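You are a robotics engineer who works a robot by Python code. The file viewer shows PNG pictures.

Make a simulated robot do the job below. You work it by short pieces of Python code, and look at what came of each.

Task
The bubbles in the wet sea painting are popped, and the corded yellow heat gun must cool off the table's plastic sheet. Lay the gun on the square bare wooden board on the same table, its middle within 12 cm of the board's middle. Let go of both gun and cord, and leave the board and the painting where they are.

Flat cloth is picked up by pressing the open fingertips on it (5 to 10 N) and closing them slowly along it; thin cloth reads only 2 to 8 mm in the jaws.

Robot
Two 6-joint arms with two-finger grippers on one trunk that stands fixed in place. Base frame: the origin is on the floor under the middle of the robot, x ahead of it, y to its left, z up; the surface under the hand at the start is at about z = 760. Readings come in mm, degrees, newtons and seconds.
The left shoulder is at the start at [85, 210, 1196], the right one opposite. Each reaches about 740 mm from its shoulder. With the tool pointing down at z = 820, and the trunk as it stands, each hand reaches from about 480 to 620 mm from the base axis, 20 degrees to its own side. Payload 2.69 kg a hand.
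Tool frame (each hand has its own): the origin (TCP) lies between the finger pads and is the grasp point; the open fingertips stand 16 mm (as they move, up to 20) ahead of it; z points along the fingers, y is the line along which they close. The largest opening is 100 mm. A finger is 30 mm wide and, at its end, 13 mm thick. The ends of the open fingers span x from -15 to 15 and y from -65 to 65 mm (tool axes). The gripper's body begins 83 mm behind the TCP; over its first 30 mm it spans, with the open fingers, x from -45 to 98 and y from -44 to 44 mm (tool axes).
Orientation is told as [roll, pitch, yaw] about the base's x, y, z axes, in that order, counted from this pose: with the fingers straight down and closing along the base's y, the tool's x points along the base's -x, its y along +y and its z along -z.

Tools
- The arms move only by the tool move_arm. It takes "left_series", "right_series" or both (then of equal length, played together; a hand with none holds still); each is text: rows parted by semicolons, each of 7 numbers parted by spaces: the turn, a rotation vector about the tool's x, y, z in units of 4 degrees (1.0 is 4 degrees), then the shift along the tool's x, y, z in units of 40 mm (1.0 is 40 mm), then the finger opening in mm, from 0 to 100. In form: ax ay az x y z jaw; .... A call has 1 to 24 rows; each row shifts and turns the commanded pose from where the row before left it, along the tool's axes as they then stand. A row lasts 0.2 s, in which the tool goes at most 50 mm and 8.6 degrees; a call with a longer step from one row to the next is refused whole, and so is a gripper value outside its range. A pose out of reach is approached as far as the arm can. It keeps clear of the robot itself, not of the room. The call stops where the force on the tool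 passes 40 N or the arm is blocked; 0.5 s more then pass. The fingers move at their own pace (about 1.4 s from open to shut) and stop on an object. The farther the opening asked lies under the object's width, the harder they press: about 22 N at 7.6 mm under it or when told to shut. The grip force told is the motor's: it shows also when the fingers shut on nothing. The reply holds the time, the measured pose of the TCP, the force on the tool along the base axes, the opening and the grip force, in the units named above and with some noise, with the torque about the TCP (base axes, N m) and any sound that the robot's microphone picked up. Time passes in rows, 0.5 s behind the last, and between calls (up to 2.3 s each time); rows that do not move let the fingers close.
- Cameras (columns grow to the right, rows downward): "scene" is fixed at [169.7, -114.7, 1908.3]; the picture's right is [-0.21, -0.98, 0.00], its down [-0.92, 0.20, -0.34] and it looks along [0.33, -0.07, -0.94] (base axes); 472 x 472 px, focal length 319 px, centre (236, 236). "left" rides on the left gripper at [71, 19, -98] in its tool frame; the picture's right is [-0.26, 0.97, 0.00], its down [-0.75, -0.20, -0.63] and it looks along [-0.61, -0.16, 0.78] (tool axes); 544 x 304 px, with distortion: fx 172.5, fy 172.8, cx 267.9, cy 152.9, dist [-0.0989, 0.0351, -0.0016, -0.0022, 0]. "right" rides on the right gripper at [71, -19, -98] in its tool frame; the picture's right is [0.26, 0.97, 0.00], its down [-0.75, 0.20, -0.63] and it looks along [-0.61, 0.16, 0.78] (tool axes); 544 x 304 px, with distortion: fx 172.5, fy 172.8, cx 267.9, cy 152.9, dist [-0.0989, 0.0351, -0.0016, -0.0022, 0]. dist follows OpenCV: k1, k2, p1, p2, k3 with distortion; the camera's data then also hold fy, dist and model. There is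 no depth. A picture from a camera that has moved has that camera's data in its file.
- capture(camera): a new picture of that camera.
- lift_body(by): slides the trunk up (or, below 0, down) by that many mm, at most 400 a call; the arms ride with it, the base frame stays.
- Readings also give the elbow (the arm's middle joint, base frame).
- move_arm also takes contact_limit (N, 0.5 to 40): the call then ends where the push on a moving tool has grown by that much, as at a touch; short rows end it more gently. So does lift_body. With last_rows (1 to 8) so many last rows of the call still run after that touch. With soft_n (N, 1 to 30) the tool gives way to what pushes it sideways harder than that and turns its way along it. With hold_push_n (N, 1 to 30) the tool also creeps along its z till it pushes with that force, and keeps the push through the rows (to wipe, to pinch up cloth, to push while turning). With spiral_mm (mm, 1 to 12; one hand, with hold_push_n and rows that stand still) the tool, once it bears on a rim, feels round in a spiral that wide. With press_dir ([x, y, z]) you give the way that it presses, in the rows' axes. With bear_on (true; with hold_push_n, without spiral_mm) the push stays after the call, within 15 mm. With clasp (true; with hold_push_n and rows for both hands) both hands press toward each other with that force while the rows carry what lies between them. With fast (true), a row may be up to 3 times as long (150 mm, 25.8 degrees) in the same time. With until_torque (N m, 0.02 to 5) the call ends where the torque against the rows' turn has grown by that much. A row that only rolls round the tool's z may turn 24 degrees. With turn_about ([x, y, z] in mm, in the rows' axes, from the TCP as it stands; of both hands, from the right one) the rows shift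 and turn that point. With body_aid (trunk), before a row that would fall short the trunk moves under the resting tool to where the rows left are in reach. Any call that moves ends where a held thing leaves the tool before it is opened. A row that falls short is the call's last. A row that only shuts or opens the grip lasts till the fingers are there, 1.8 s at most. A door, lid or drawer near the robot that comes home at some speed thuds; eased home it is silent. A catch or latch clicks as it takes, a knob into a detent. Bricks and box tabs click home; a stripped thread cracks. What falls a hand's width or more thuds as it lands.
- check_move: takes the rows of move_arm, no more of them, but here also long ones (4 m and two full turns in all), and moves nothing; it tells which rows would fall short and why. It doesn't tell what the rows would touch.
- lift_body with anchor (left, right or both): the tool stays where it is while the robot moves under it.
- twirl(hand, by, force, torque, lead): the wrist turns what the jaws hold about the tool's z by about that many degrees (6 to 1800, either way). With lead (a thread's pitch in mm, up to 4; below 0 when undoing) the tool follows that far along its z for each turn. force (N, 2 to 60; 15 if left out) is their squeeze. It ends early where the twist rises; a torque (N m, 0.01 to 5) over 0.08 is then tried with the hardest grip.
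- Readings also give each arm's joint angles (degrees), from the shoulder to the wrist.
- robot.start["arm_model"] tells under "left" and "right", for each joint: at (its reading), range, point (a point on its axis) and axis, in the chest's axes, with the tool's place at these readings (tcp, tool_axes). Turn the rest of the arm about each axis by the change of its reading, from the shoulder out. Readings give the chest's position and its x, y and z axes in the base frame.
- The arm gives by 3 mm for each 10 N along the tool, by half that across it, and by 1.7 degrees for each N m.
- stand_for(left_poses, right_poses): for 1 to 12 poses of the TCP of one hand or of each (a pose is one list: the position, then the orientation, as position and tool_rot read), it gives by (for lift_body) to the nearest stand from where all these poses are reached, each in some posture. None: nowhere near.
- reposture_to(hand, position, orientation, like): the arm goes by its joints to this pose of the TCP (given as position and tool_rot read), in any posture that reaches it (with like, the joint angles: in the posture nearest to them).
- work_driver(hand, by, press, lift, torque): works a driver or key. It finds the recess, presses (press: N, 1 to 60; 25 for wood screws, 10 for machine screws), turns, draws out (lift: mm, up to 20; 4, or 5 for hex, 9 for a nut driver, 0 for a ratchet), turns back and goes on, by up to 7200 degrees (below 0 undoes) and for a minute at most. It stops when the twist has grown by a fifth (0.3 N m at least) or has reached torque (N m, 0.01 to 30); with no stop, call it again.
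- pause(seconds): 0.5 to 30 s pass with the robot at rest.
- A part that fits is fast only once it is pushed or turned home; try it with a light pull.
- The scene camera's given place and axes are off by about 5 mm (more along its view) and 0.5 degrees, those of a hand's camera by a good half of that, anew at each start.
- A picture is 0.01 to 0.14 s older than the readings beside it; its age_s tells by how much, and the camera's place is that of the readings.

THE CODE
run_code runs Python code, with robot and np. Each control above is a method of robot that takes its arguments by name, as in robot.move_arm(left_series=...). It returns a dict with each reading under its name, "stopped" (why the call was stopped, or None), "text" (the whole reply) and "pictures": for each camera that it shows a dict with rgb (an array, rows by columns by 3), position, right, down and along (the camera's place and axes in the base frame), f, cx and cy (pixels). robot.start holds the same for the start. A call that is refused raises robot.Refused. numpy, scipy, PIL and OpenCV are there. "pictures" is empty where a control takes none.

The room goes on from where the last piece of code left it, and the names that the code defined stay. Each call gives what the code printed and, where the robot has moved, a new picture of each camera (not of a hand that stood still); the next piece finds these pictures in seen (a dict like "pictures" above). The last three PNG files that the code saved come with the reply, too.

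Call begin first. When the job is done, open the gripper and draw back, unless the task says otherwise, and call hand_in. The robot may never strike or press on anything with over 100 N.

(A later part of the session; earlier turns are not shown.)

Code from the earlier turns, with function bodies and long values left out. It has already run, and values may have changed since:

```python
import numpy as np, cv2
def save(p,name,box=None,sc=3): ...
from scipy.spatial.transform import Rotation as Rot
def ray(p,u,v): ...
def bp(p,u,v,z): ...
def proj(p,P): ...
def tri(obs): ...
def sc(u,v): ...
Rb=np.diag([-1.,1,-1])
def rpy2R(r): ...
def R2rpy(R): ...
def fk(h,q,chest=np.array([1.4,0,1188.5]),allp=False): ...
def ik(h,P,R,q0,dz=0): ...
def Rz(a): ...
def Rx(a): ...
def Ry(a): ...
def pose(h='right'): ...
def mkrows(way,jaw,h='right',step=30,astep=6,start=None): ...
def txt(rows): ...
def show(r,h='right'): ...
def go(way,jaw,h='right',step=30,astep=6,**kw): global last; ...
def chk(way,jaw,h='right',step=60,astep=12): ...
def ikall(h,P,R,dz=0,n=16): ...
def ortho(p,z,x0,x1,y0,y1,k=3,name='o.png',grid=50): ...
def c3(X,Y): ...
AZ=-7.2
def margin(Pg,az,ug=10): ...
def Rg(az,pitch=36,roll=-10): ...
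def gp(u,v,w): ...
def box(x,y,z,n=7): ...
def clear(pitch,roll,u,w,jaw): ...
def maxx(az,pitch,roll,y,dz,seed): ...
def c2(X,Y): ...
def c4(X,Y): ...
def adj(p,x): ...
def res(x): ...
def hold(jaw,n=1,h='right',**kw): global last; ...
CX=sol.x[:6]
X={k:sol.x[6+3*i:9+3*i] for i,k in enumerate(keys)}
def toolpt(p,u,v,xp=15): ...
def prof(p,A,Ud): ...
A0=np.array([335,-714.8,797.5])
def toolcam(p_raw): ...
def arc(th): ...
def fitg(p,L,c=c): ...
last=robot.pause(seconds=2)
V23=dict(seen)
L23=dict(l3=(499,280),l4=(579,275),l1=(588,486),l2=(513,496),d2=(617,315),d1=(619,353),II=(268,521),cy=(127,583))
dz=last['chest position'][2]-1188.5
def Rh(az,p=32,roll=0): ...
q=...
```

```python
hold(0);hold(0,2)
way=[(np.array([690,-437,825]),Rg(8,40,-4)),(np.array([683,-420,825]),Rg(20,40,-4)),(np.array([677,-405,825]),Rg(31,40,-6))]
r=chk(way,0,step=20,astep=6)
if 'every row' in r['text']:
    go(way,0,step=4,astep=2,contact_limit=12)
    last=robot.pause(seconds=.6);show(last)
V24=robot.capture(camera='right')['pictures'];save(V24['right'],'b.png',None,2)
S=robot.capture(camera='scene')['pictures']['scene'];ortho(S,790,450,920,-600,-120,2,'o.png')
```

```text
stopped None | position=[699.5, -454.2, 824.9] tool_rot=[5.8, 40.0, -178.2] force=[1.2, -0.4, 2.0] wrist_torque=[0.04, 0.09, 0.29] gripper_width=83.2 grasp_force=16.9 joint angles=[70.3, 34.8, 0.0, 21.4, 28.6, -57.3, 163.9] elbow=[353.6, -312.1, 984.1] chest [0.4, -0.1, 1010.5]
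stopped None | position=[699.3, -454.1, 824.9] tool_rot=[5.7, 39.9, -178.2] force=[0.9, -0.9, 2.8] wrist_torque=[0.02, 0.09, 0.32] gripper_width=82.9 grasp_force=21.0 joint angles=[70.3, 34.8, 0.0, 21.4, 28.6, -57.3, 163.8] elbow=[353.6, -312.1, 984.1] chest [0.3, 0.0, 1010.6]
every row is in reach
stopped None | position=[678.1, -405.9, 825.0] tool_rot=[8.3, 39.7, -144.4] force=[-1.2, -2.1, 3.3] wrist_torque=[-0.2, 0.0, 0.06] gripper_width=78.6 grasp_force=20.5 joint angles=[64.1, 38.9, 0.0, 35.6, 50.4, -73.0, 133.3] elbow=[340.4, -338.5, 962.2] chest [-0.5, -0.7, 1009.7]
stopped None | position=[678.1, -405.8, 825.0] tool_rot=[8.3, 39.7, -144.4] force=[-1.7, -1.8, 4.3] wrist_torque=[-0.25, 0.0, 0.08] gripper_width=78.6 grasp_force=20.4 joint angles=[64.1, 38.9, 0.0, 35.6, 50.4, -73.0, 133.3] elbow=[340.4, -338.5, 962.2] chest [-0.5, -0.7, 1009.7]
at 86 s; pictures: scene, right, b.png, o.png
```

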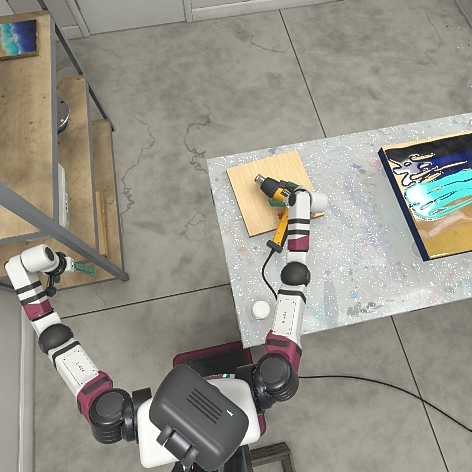

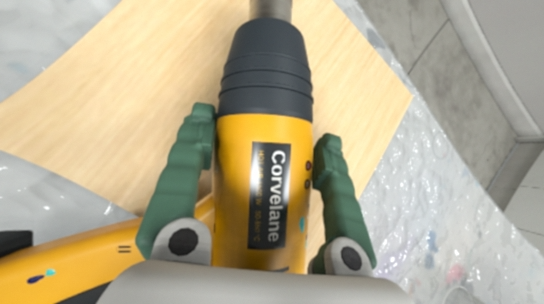

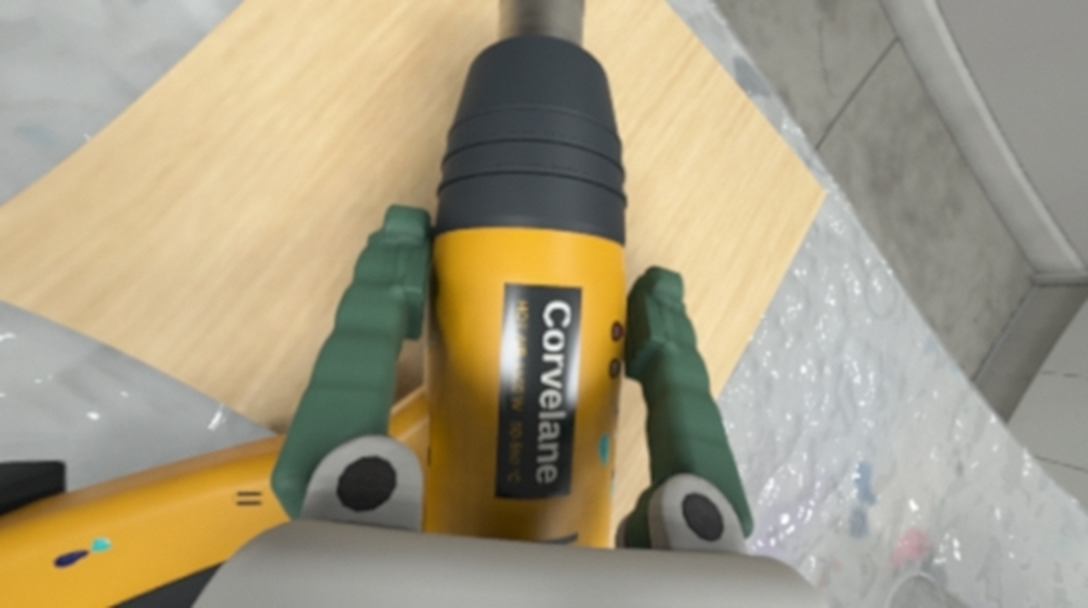

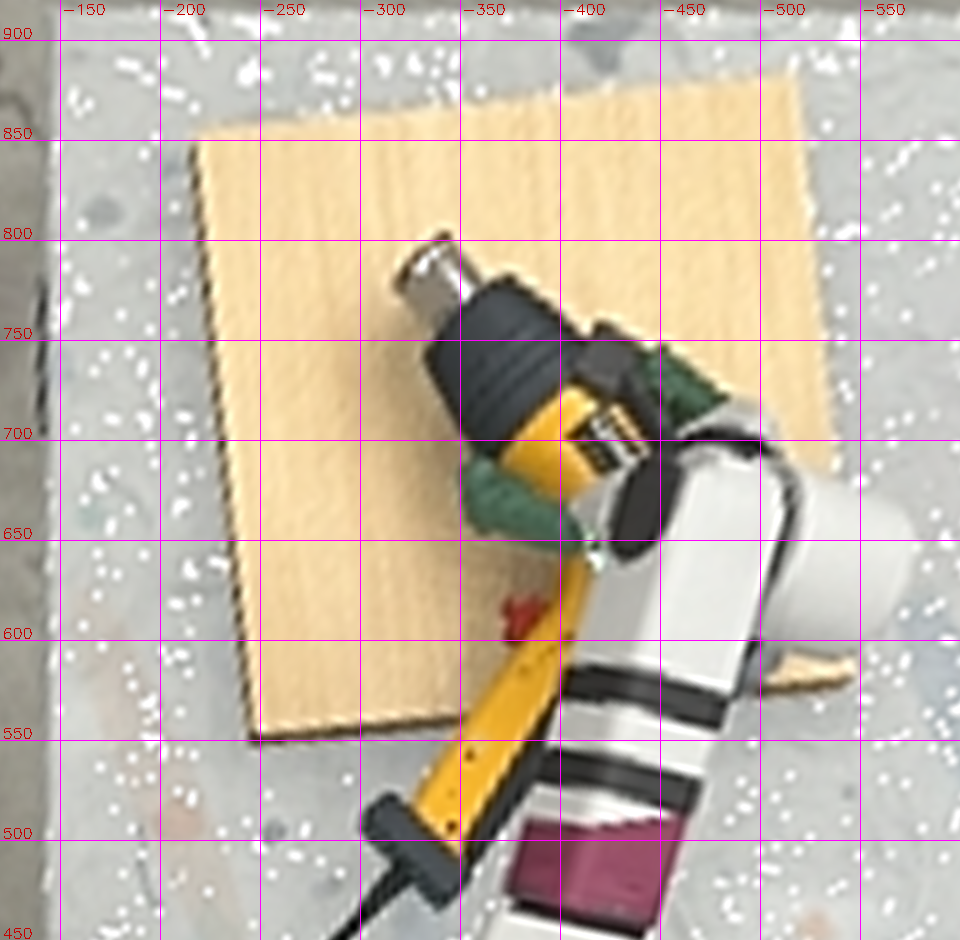

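```python
L24=dict(l3=(505,283),l4=(582,289),l1=(570,496),l2=(495,498),d2=(617,331),d1=(614,368),II=(248,498),cy=(100,545))
T=fitg(V24['right'],L24)
hold(86);hold(86,2);hold(96);last=robot.pause(seconds=2);show(last)
V25=robot.capture(camera='right')['pictures'];save(V25['right'],'b.png',None,2)
S=robot.capture(camera='scene')['pictures']['scene'];save(S,'a.png',(200,120,440,400),4)
```

```text
roll,pitch,az [-1.9 -1.1 39.2] err 0.8 origin in tool [-11.5  -0.3  -5.5]
noz [ 773.6 -325.5  824.5] rear low [ 585.1 -480.8  784.8] foot rear low [ 462.7 -338.3  775.4] foot front low [ 505.6 -300.7  776.4]
stopped None | position=[679.0, -405.5, 824.4] tool_rot=[8.4, 39.6, -144.3] force=[0.8, -0.2, 0.5] wrist_torque=[-0.02, 0.01, -0.02] gripper_width=86.1 grasp_force=0.0 joint angles=[63.7, 38.9, 0.0, 36.3, 50.3, -73.2, 133.6] elbow=[337.9, -340.3, 963.8] chest [0.7, 1.1, 1010.2]
stopped None | position=[678.8, -405.7, 824.6] tool_rot=[8.4, 39.6, -144.3] force=[0.2, 0.1, 0.4] wrist_torque=[0.0, 0.0, -0.02] gripper_width=86.1 grasp_force=0.0 joint angles=[63.7, 38.9, 0.0, 36.3, 50.3, -73.2, 133.5] elbow=[337.9, -340.3, 963.8] chest [0.6, 1.1, 1010.2]
stopped None | position=[679.1, -405.9, 824.8] tool_rot=[8.4, 39.6, -144.3] force=[-0.4, -0.5, 0.1] wrist_torque=[-0.03, 0.0, 0.02] gripper_width=95.8 grasp_force=0.0 joint angles=[64.0, 38.9, 0.0, 35.8, 50.3, -73.0, 133.3] elbow=[339.3, -336.8, 963.7] chest [0.6, 1.1, 1010.2]
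stopped None | position=[679.1, -405.7, 824.7] tool_rot=[8.4, 39.6, -144.3] force=[0.7, 0.3, -0.3] wrist_torque=[-0.01, 0.0, -0.01] gripper_width=95.8 grasp_force=0.1 joint angles=[64.0, 38.9, 0.0, 35.8, 50.3, -73.0, 133.3] elbow=[339.3, -336.8, 963.7] chest [0.6, 1.1, 1010.2]
at 91 s; pictures: scene, right, b.png, a.png
```

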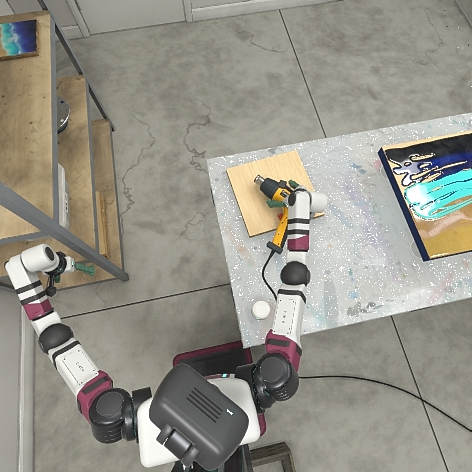

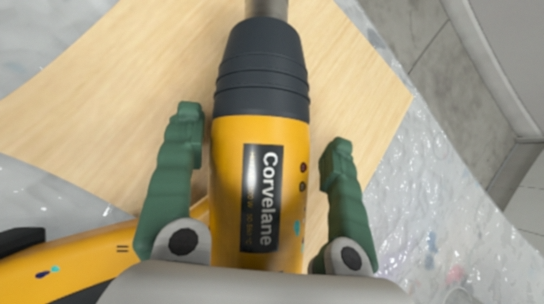

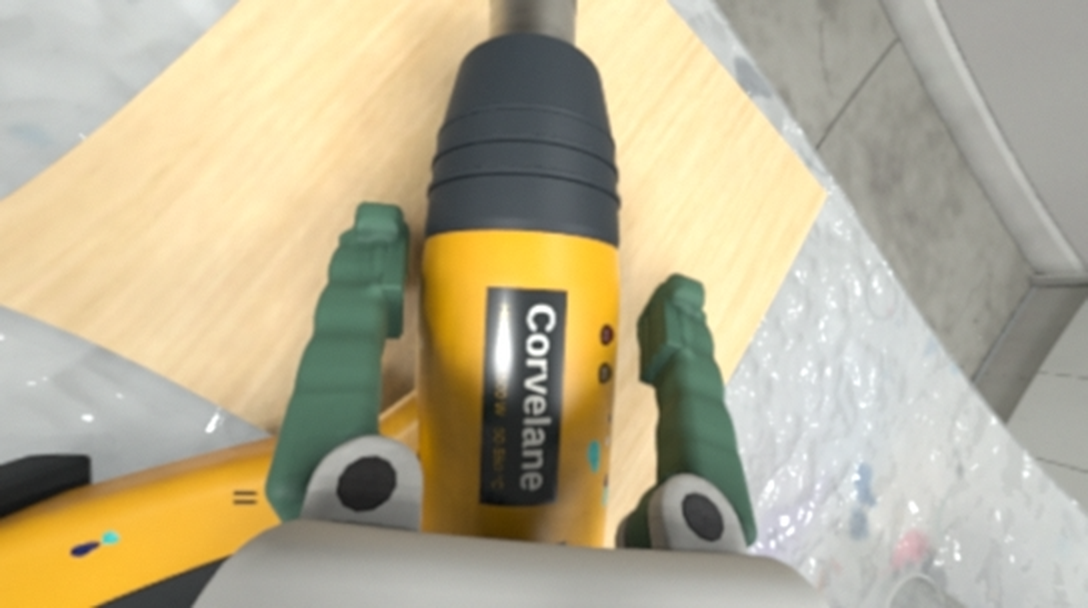

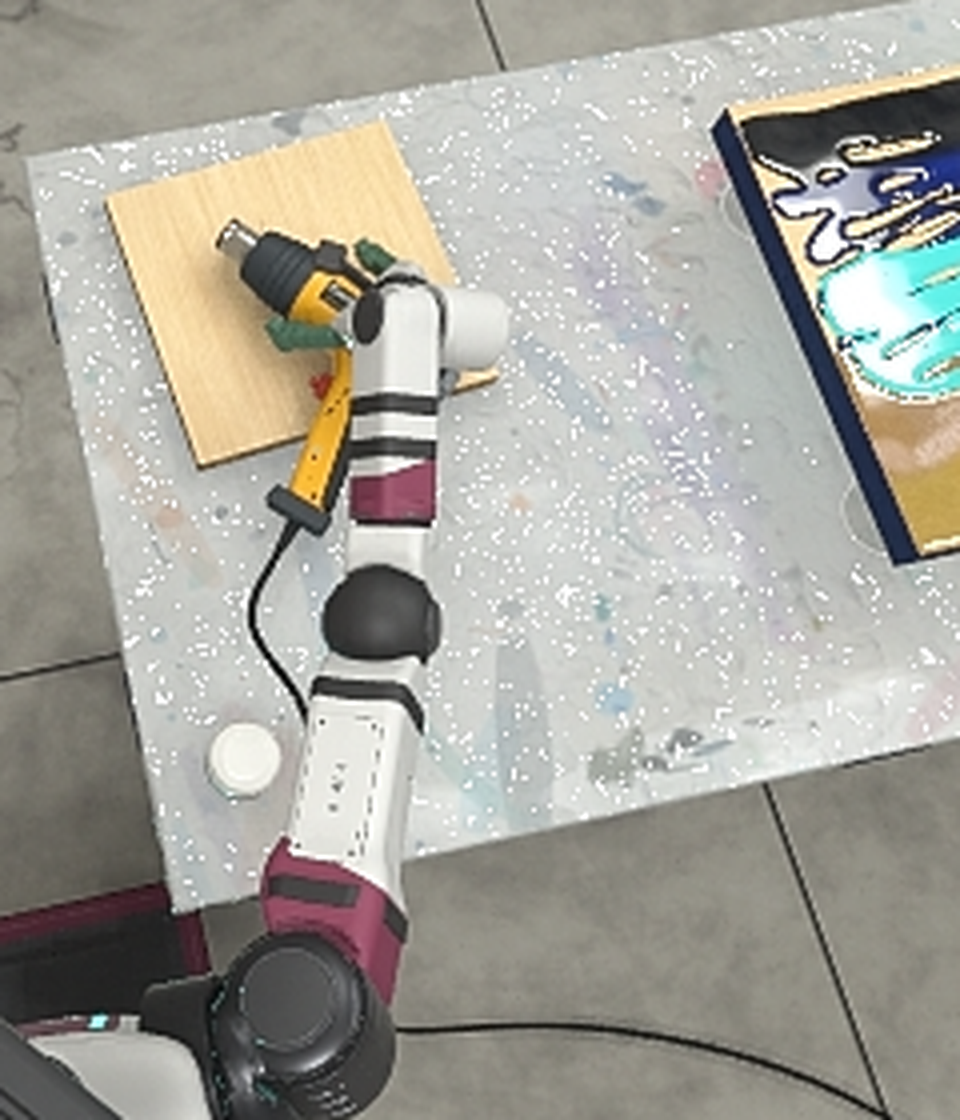

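```python
L25=dict(l3=(487,287),l4=(567,291),l1=(556,505),l2=(480,504),d2=(606,334),d1=(605,373),II=(244,497),cy=(110,538))
T25=fitg(V25['right'],L25)
print('handle',T25(-62,125,-12))
P,R=pose()
go([(P+[-3,0,40],R)],96,step=8,contact_limit=5)
if not last['stopped']:
    last=robot.lift_body(by=140);show(last)
```

```text
roll,pitch,az [-5.  -1.3 39.9] err 0.9 origin in tool [-12.   -3.8  -5.7]
noz [ 771.3 -321.5  824.2] rear low [ 586.  -480.4  783.6] foot rear low [ 462.5 -339.8  764.2] foot front low [ 505.  -301.7  765.3]
handle [ 539.9 -354.   796.7]
stopped None | position=[674.8, -406.3, 864.9] tool_rot=[7.9, 39.9, -144.6] force=[0.1, -0.6, 0.3] wrist_torque=[-0.01, 0.02, 0.03] gripper_width=95.8 grasp_force=0.0 joint angles=[64.1, 41.1, 0.0, 43.4, 50.9, -79.3, 138.5] elbow=[336.4, -348.7, 967.5] chest [0.5, 1.1, 1010.2]
stopped None | position=[674.5, -404.7, 1004.2] tool_rot=[7.9, 39.9, -144.6] force=[-0.8, -0.1, 0.4] wrist_torque=[0.01, 0.01, 0.01] gripper_width=95.8 grasp_force=0.1 joint angles=[64.1, 41.0, 0.0, 43.3, 50.9, -79.1, 138.4] elbow=[336.5, -346.8, 1108.1] chest [0.0, 0.2, 1149.2]
at 95 s; pictures: scene, right, left
```

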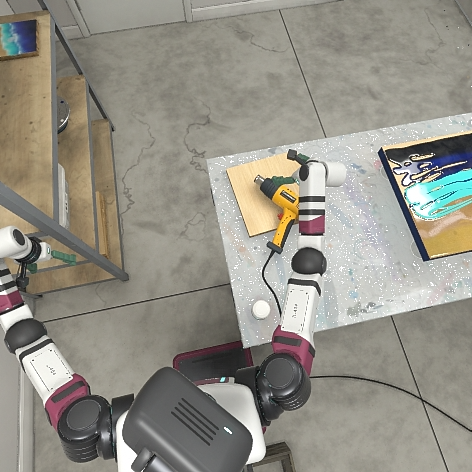

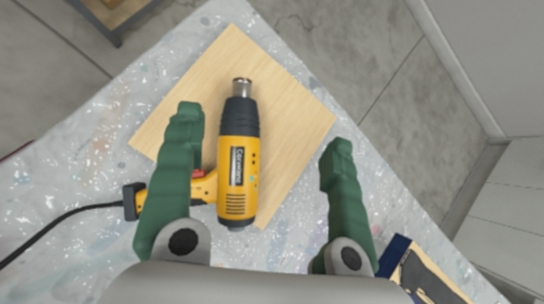

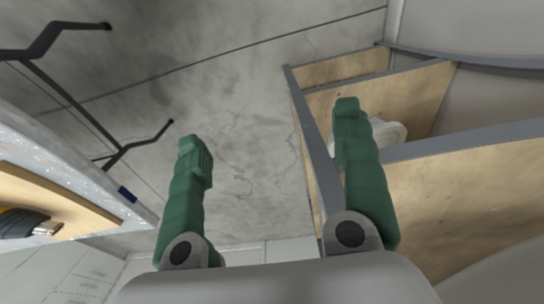

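```python
dz=last['chest position'][2]-1188.5
def Rt(taz,p=30,roll=0): return Rz(taz)@Rx(roll)@Ry(-p)@Rb
H=T25(-84,132,-12);print(H)
RH=Rt(-34,30)
P,R=pose()
Pa=np.array([590,-385,985.]);Pb=H+[-12,8,110]
Rm=R@Rot.from_rotvec(Rot.from_matrix(R.T@RH).as_rotvec()*.5).as_matrix()
way=[(Pa,Rm),(Pb+[10,0,40],RH),(Pb,RH)]
q=np.array(last['right_joint angles'])
for P1,R1 in way+[(H+[0,0,10],RH)]:
    q,e=ik('right',P1,R1,q,dz);print(P1,q.round(),round(e,1),fk('right',q,np.array([1.4,0,1188.5+dz]),True)[2][3])
r=chk(way,80,step=30,astep=8)
```

```text
[ 518.6 -362.7  795.6]
[ 590. -385.  985.] [  49.   38.    0.   80.   40. -107.   99.] 0.0 [ 306.9 -355.4 1039.6]
[ 516.6 -354.7  945.6] [  33.   21.    0.  107.    3. -115.   38.] 8.8 [ 261.6 -296.2  942.8]
[ 506.6 -354.7  905.6] [  28.   18.    0.  108.    1. -112.   38.] 0.0 [ 238.6 -288.5  922.4]
[ 518.6 -362.7  805.6] [ 21.  14.   0.  93.  -4. -89.  37.] 0.0 [ 207.6 -272.6  899.4]
right hand would fall short: row 13, 14, 15, 16 (row 13: joint 5 at its end (1 is at the shoulder); short by 7.0 mm and 4.0 degrees; another posture of the arm reaches the last pose; with body_aid the robot looks for a place from which the rows are in reach)
at 95 s; pictures: scene
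```

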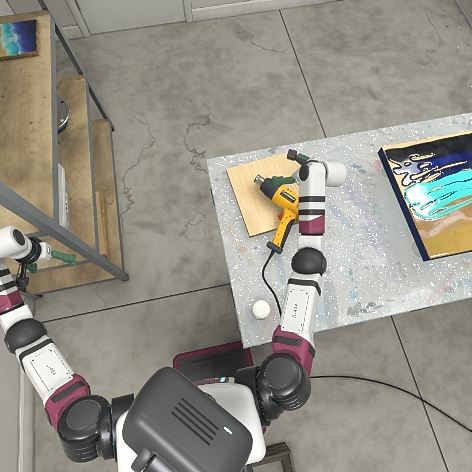

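```python
last=robot.lift_body(by=55);show(last)
dz=last['chest position'][2]-1188.5
P,R=pose()
Pa=np.array([600,-390,985.]);Pb=H+[-10,7,115]
way=[(Pa,Rm),(Pb+[20,0,25],RH),(Pb,RH)]
q=np.array(last['right_joint angles'])
for P1,R1 in way+[(H+[0,0,10],RH)]:
    q,e=ik('right',P1,R1,q,dz);print(P1,q.round(),round(e,1),fk('right',q,np.array([1.4,0,1188.5+dz]),True)[2][3])
r=chk(way,80,step=30,astep=8)
if 'every row' in r['text']:
    go(way,80,step=20,astep=6)
    V26=robot.capture(camera='right')['pictures'];save(V26['right'],'b.png',None,2)
```

```text
stopped None | position=[674.2, -406.1, 1060.1] tool_rot=[7.9, 39.9, -144.6] force=[0.3, -0.2, -0.4] wrist_torque=[0.01, 0.04, 0.03] gripper_width=95.8 grasp_force=0.0 joint angles=[63.9, 41.0, 0.0, 43.6, 50.9, -79.2, 138.6] elbow=[334.4, -346.1, 1160.4] chest [0.7, 0.4, 1204.4]
[ 600. -390.  985.] [ 46.  35.   0.  74.  36. -98.  95.] 0.0 [ 301.6 -345.  1074.4]
[ 528.6 -355.7  935.6] [  29.   17.    0.  100.   -1. -104.   37.] 0.0 [ 242.1 -280.6  977.5]
[ 508.6 -355.7  910.6] [  23.   15.    0.  103.   -3. -101.   37.] 0.0 [ 217.2 -277.2  960.9]
[ 518.6 -362.7  805.6] [ 19.  12.   0.  83.  -6. -77.  39.] 0.0 [ 197.1 -262.7  947.4]
every row is in reach
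stopped None | position=[510.6, -355.7, 911.1] tool_rot=[0.2, -29.9, -34.3] force=[0.4, -0.6, -0.4] wrist_torque=[-0.01, 0.01, 0.05] gripper_width=79.8 grasp_force=0.0 joint angles=[23.6, 15.1, 0.0, 101.6, -2.7, -100.7, 37.2] elbow=[217.9, -274.5, 963.1] chest [0.3, 0.5, 1204.3]
at 102 s; pictures: scene, right, left, b.png
```

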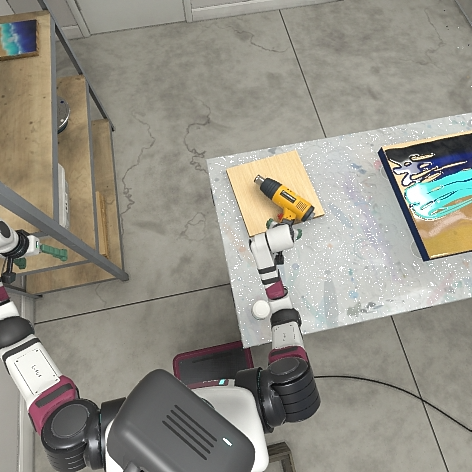

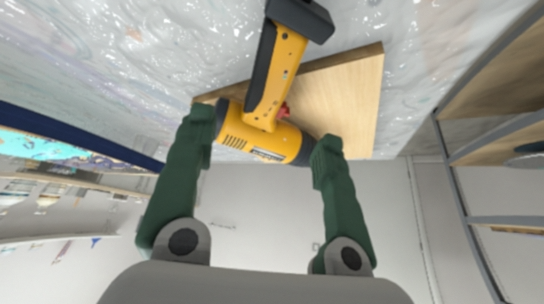

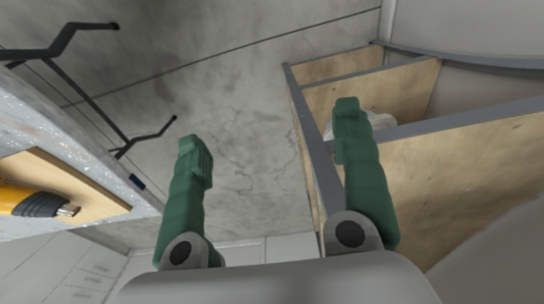

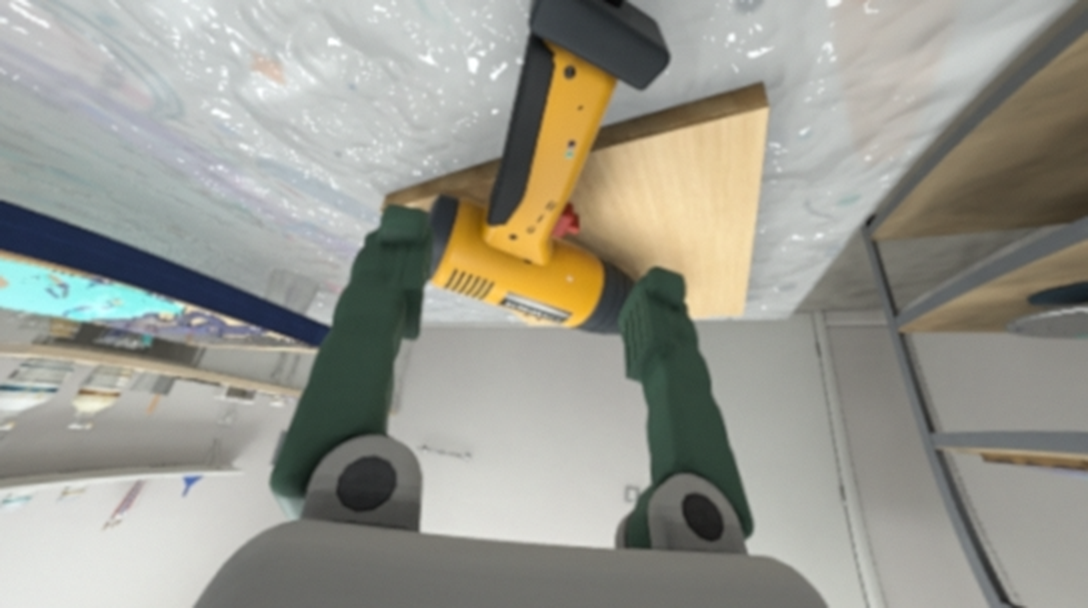

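```python
p=adj(V26['right'],CX)
def gunpt(k): # gun-frame coords of feature
    return Rz(-AZ)@(X[k]-A0)
for k,uv in dict(screw1=(513,237),screw2=(569,72),cy=(570,155),II=(551,206)).items():
    g=gunpt(k);W=T25(*g);print(k,g,W,proj(p,W)*2+.5,uv,bp(p,*c2(*uv),W[2]))
print('board corner bottom',bp(p,*c2(763,83),759),'top',[bp(p,*c2(769,106),z) for z in (777,780,783)])
ortho(p,803,430,680,-500,-250,4,'o.png',grid=20)
```

```text
screw1 [-65.1  51.7  14. ] [ 582.3 -410.7  829. ] [513.4 237.6] (513, 237) [ 581.5 -410.6  829. ]
screw2 [-93.5 161.4   3.9] [ 491.4 -345.5  808.7] [569.7  72.4] (569, 72) [ 491.2 -345.8  808.7]
cy [-69.3 126.3   6.9] [ 532.1 -356.7  815.2] [569.7 155.7] (570, 155) [ 531.7 -356.4  815.2]
II [-58.4  89.9  10.7] [ 563.4 -377.4  822.5] [550.6 207.3] (551, 206) [ 562.2 -376.7  822.5]
board corner bottom [ 554.7 -252.9  759. ] top [array([ 555.6, -252.1,  777. ]), array([ 553.1, -253. ,  780. ]), array([ 550.5, -253.9,  783. ])]
at 102 s; pictures: o.png
```

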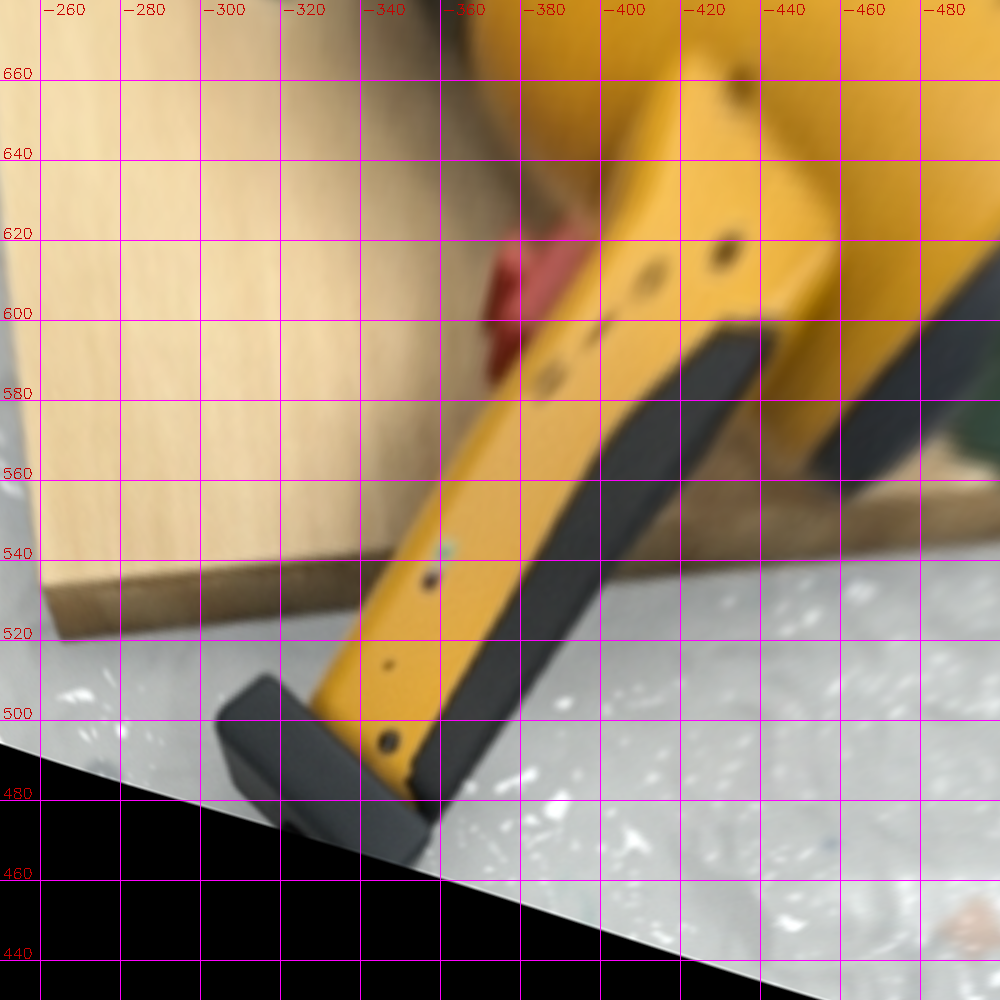

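```python
Hg=np.array([517,-357.5,807.]);RH=Rt(-34.5,30)
go([(Hg+[0,0,40],RH)],68,step=15)
go([(Hg,RH)],68,step=6,contact_limit=4)
V27=robot.capture(camera='right')['pictures'];save(V27['right'],'b.png',None,2)
```

```text
stopped None | position=[516.0, -356.6, 845.3] tool_rot=[0.1, -29.9, -34.3] force=[0.0, 0.3, 1.1] wrist_torque=[-0.02, -0.02, 0.01] gripper_width=68.0 grasp_force=0.1 joint angles=[20.3, 12.2, 0.0, 90.8, -5.6, -86.6, 37.8] elbow=[202.9, -262.4, 947.3] chest [0.5, 0.3, 1204.3]
stopped None | position=[515.2, -356.3, 806.3] tool_rot=[0.1, -29.9, -34.7] force=[0.0, -0.3, 0.0] wrist_torque=[0.02, -0.01, 0.02] gripper_width=68.0 grasp_force=0.1 joint angles=[19.1, 10.6, 0.0, 83.0, -7.5, -77.9, 39.2] elbow=[194.9, -260.3, 947.2] chest [0.5, 0.4, 1204.3]
at 105 s; pictures: scene, right, b.png
```

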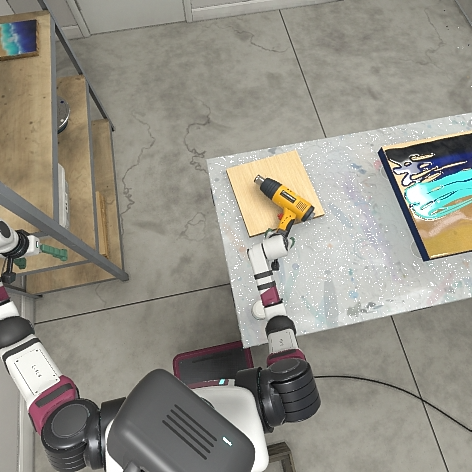

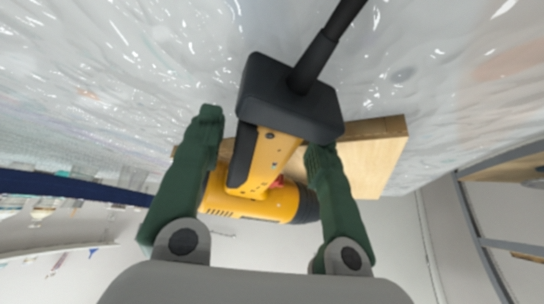

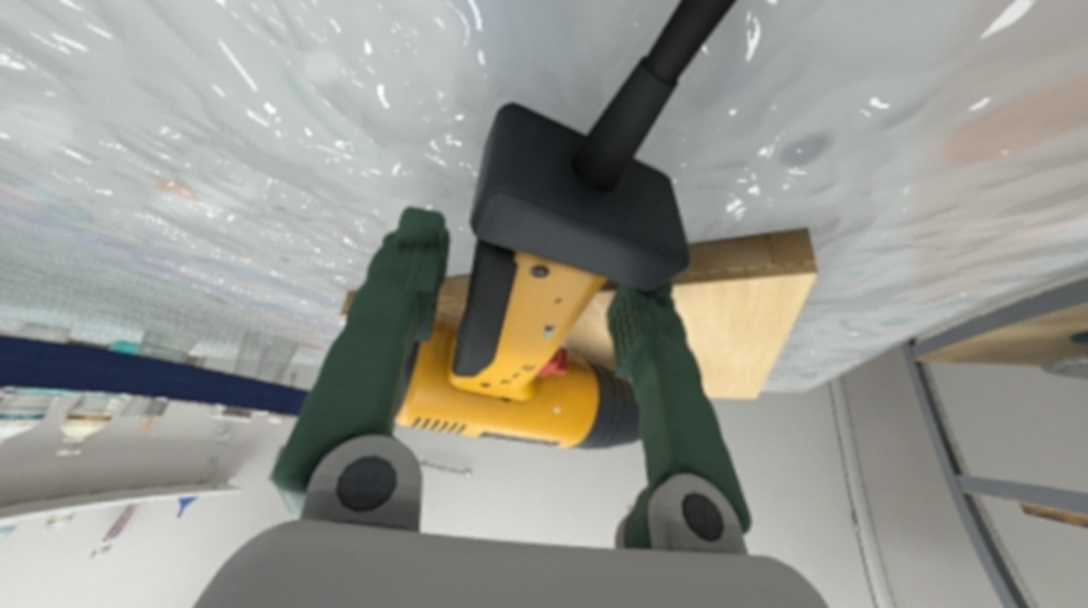

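```python
hold(0);hold(0,2)
P,R=pose();Ph,Rh0=P.copy(),R.copy()
go([(P+[0,0,19],R)],0,step=3)
last=robot.pause(seconds=.6);show(last)
V28=robot.capture(camera='right')['pictures'];save(V28['right'],'b.png',None,2)
O0=T25(0,0,0);g=Rz(-39.9)@(Ph-O0);print(O0,g)
def tcp_for(ox,oy,az,z): 
    w=np.array([ox,oy,0])+Rz(az)@[g[0],g[1],0];w[2]=z;return w,Rt(az-74.5,30)
SS=[(700,-400,52),(740,-390,66),(770,-383,75),(799,-378,82)]
for s_ in SS:
    P1,R1=tcp_for(*s_,826);out=[]
    for d in (16,-30,-70,-110,-150,-180):
        q,e=ik('right',P1,R1,[40,20,0,70,10,-80,30],d);out.append((d,int(q[3]),round(e),int(fk('right',q,np.array([1.4,0,1188.5+d]),True)[2][3][2])))
    print(P1,out)
```

```text
stopped None | position=[516.4, -355.7, 807.1] tool_rot=[-0.2, -29.9, -34.5] force=[-0.2, -0.8, 0.1] wrist_torque=[0.03, -0.03, 0.01] gripper_width=49.4 grasp_force=21.4 joint angles=[19.2, 10.4, 0.0, 82.8, -8.0, -78.0, 39.1] elbow=[195.2, -255.8, 947.2] chest [0.3, 0.5, 1204.3]
stopped None | position=[516.4, -355.7, 807.1] tool_rot=[-0.4, -30.0, -34.4] force=[-0.2, 0.0, -0.1] wrist_torque=[0.05, -0.02, 0.02] gripper_width=49.4 grasp_force=21.0 joint angles=[19.2, 10.4, 0.0, 82.8, -7.9, -78.0, 39.1] elbow=[195.2, -255.8, 947.2] chest [0.3, 0.5, 1204.3]
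stopped None | position=[517.6, -358.7, 826.3] tool_rot=[-0.2, -29.8, -34.6] force=[-0.3, -1.0, -1.7] wrist_torque=[0.1, 0.01, -0.03] gripper_width=49.4 grasp_force=21.6 joint angles=[20.0, 11.5, 0.0, 86.6, -6.6, -82.5, 38.6] elbow=[199.8, -262.3, 949.3] chest [0.6, -0.0, 1204.3]
stopped None | position=[517.3, -358.9, 826.8] tool_rot=[-0.1, -30.0, -34.5] force=[0.7, -1.3, -2.1] wrist_torque=[0.14, 0.01, 0.06] gripper_width=49.4 grasp_force=20.8 joint angles=[19.8, 11.5, 0.0, 86.9, -6.6, -82.5, 38.5] elbow=[198.8, -259.6, 948.5] chest [0.9, -0.0, 1204.3]
[ 666.3 -409.3  821. ] [-80.6 137.2 -13.9]
[ 542.2 -379.   826. ] [(16, 81, 0, 962), (-30, 89, 0, 924), (-70, 95, 0, 895), (-110, 99, 0, 869), (-150, 102, 0, 847), (-180, 104, 0, 834)]
[ 581.8 -407.8  826. ] [(16, 66, 0, 995), (-30, 75, 0, 957), (-70, 81, 0, 927), (-110, 85, 0, 902), (-150, 88, 0, 879), (-180, 90, 0, 865)]
[ 616.6 -425.3  826. ] [(16, 41, 0, 1044), (-30, 55, 0, 996), (-70, 62, 0, 963), (-110, 67, 0, 935), (-150, 71, 0, 911), (-180, 72, 0, 896)]
[ 651.9 -438.7  826. ] [(16, 19, 26, 1094), (-30, 19, 12, 1071), (-70, 19, 2, 1051), (-110, 36, 0, 998), (-150, 42, 0, 967), (-180, 44, 0, 949)]
at 109 s; pictures: scene, right, b.png
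```

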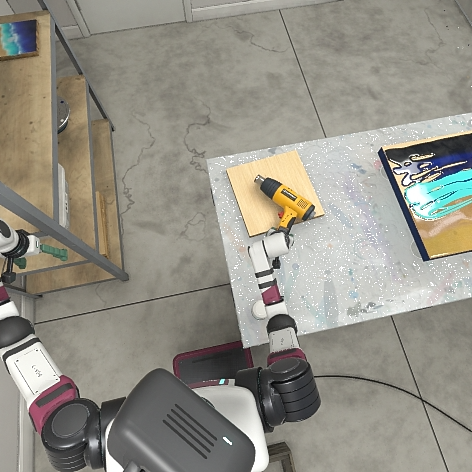

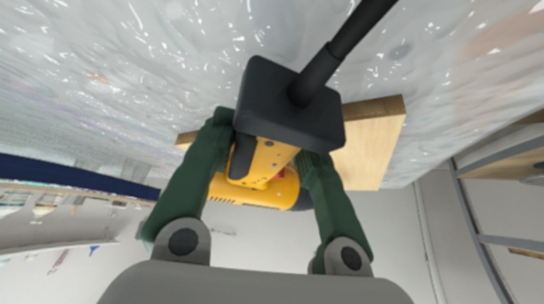

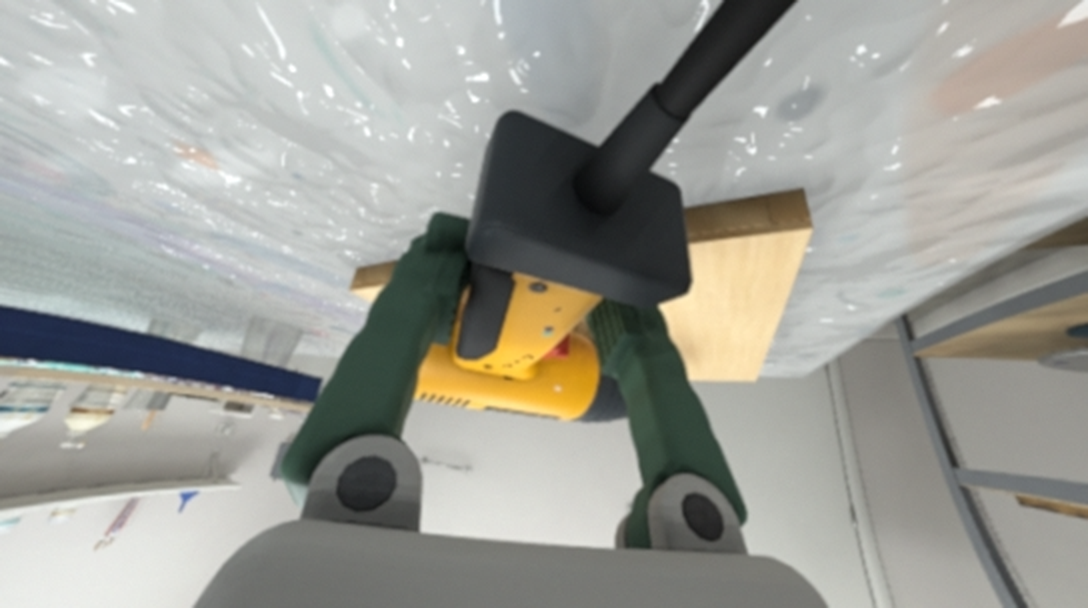

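```python
way=[tcp_for(*s_,829) for s_ in [(680,-405,45),(700,-400,52),(740,-390,66),(765,-384,74)]]
r=chk(way,0,step=20,astep=6)
if 'every row' in r['text']:
    go(way,0,step=5,astep=2,contact_limit=11)
    last=robot.pause(seconds=.6);show(last)
V29=robot.capture(camera='right')['pictures'];save(V29['right'],'b.png',None,2)
S=robot.capture(camera='scene')['pictures']['scene'];ortho(S,790,450,920,-600,-120,2,'o.png')
```

```text
every row is in reach
stopped None | position=[605.7, -418.8, 832.0] tool_rot=[0.0, -29.7, -2.0] force=[-2.6, 0.0, -1.7] wrist_torque=[0.14, 0.09, -0.09] gripper_width=49.4 grasp_force=21.2 joint angles=[37.6, 27.8, 0.0, 52.7, 27.7, -63.0, -4.4] elbow=[279.0, -326.9, 1024.1] chest [0.4, 0.2, 1203.8]
stopped None | position=[610.0, -421.2, 831.3] tool_rot=[0.2, -29.8, -0.9] force=[-2.5, 0.5, -1.3] wrist_torque=[0.23, 0.05, -0.07] gripper_width=49.4 grasp_force=21.4 joint angles=[39.5, 28.2, 0.0, 48.8, 29.4, -61.4, -7.5] elbow=[281.1, -322.6, 1035.8] chest [0.5, 0.3, 1203.8]
stopped None | position=[610.1, -421.2, 831.3] tool_rot=[0.1, -29.8, -0.9] force=[-2.8, 0.9, -2.6] wrist_torque=[0.13, 0.02, -0.13] gripper_width=49.4 grasp_force=20.5 joint angles=[39.5, 28.2, 0.0, 48.8, 29.3, -61.4, -7.5] elbow=[281.1, -322.6, 1035.8] chest [0.4, 0.3, 1203.8]
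at 116 s; pictures: scene, right, b.png, o.png
```

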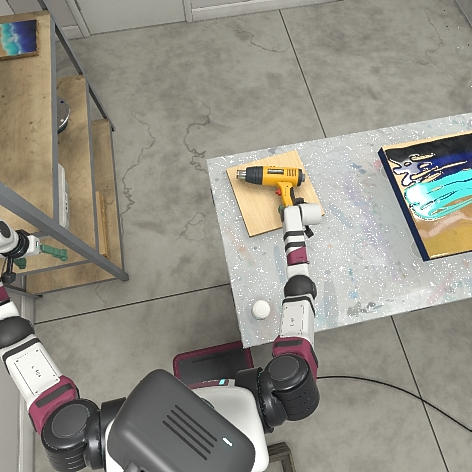

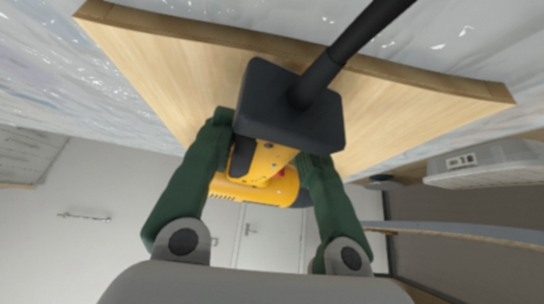

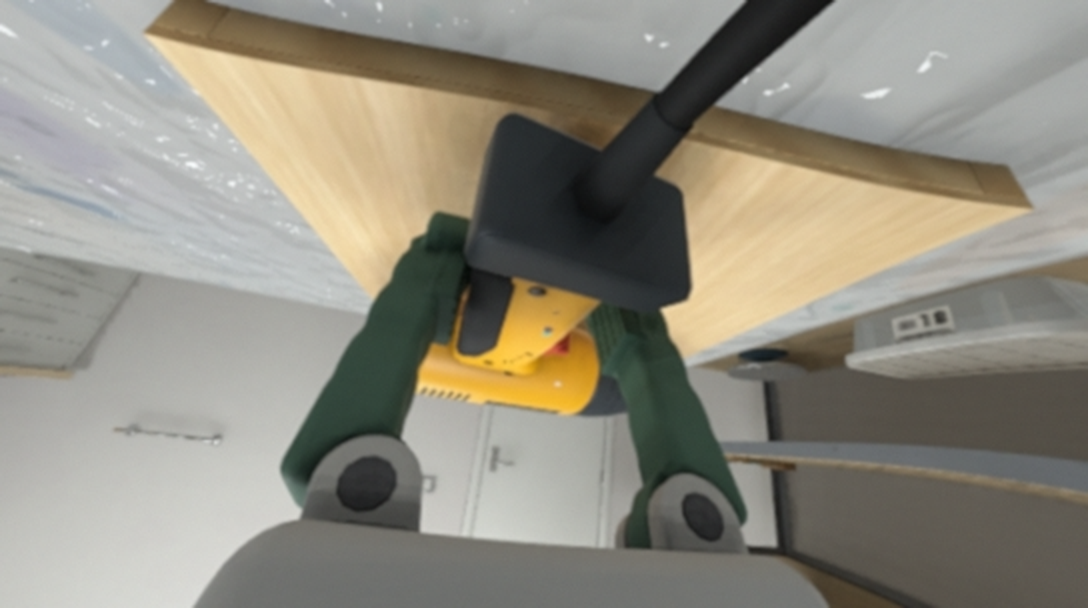

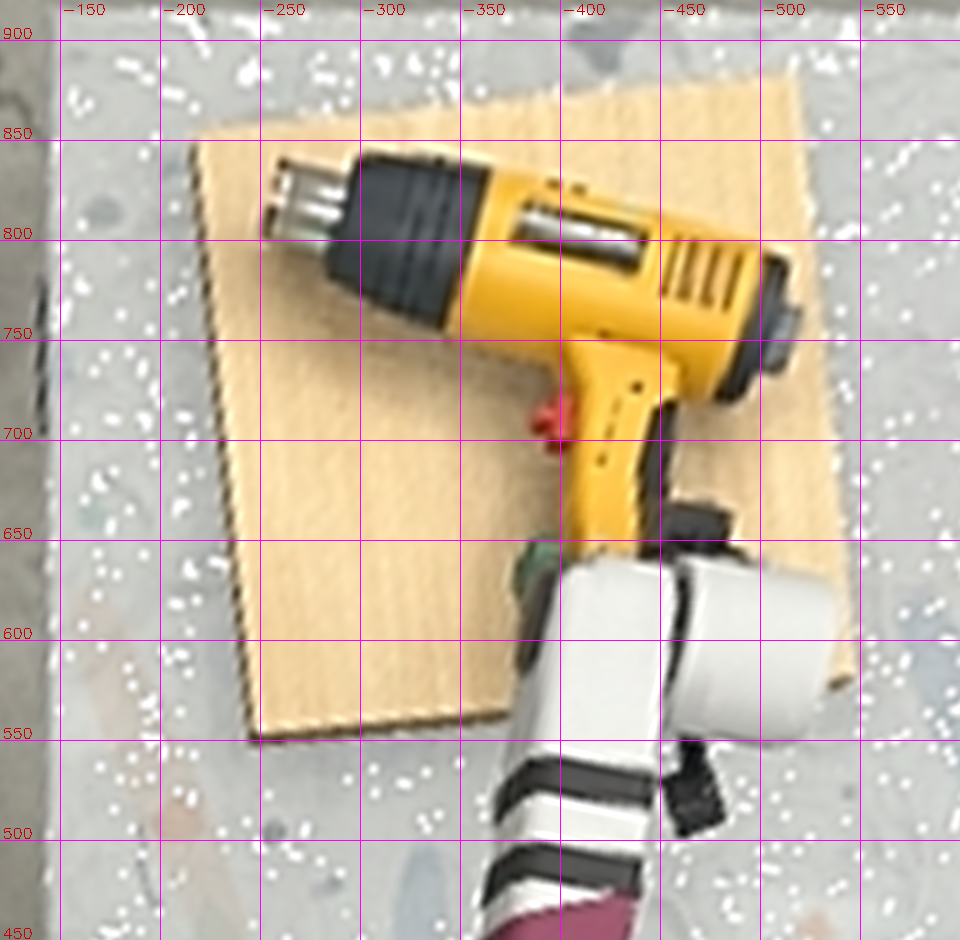

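```python
last=robot.lift_body(by=-145,anchor='right');show(last)
dz=last['chest position'][2]-1188.5
way=[tcp_for(797,-381,83,829)]
print(way[0][0],ik('right',*way[0],last['right_joint angles'],dz))
r=chk(way,0,step=20,astep=6)
if 'every row' in r['text'] and not last['stopped']:
    go(way,0,step=4,astep=2,contact_limit=11)
    last=robot.pause(seconds=.6);show(last)
V30=robot.capture(camera='right')['pictures'];save(V30['right'],'b.png',None,2)
S=robot.capture(camera='scene')['pictures']['scene'];ortho(S,820,450,920,-600,-120,2,'o.png')
```

```text
stopped None | position=[610.3, -421.0, 831.6] tool_rot=[0.0, -29.8, -0.7] force=[-2.2, 0.7, -2.0] wrist_torque=[0.19, 0.03, -0.08] gripper_width=49.4 grasp_force=20.7 joint angles=[42.5, 36.8, 0.0, 72.9, 33.9, -87.0, 2.7] elbow=[284.4, -358.6, 920.2] chest [-0.7, 0.2, 1061.9]
[ 651.  -444.3  829. ] (array([ 59.6,  37.4,   0. ,  36.5,  38.2, -74.1, -22.3]), np.float64(1.484307049210737e-12))
every row is in reach
stopped None | position=[650.9, -444.1, 827.2] tool_rot=[-0.1, -30.3, 8.4] force=[-1.8, 0.5, -2.0] wrist_torque=[0.16, 0.08, -0.16] gripper_width=49.4 grasp_force=21.2 joint angles=[59.2, 37.3, 0.0, 36.8, 38.2, -73.7, -22.1] elbow=[330.3, -336.9, 992.6] chest [-0.6, 0.2, 1061.9]
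stopped None | position=[650.9, -444.2, 827.2] tool_rot=[0.0, -30.3, 8.4] force=[-3.0, 0.5, -1.3] wrist_torque=[0.14, 0.09, -0.1] gripper_width=49.4 grasp_force=21.5 joint angles=[59.3, 37.3, 0.0, 36.8, 38.2, -73.7, -22.1] elbow=[335.2, -341.7, 994.8] chest [-0.6, 0.1, 1061.9]
at 122 s; pictures: scene, right, left, b.png, o.png
```

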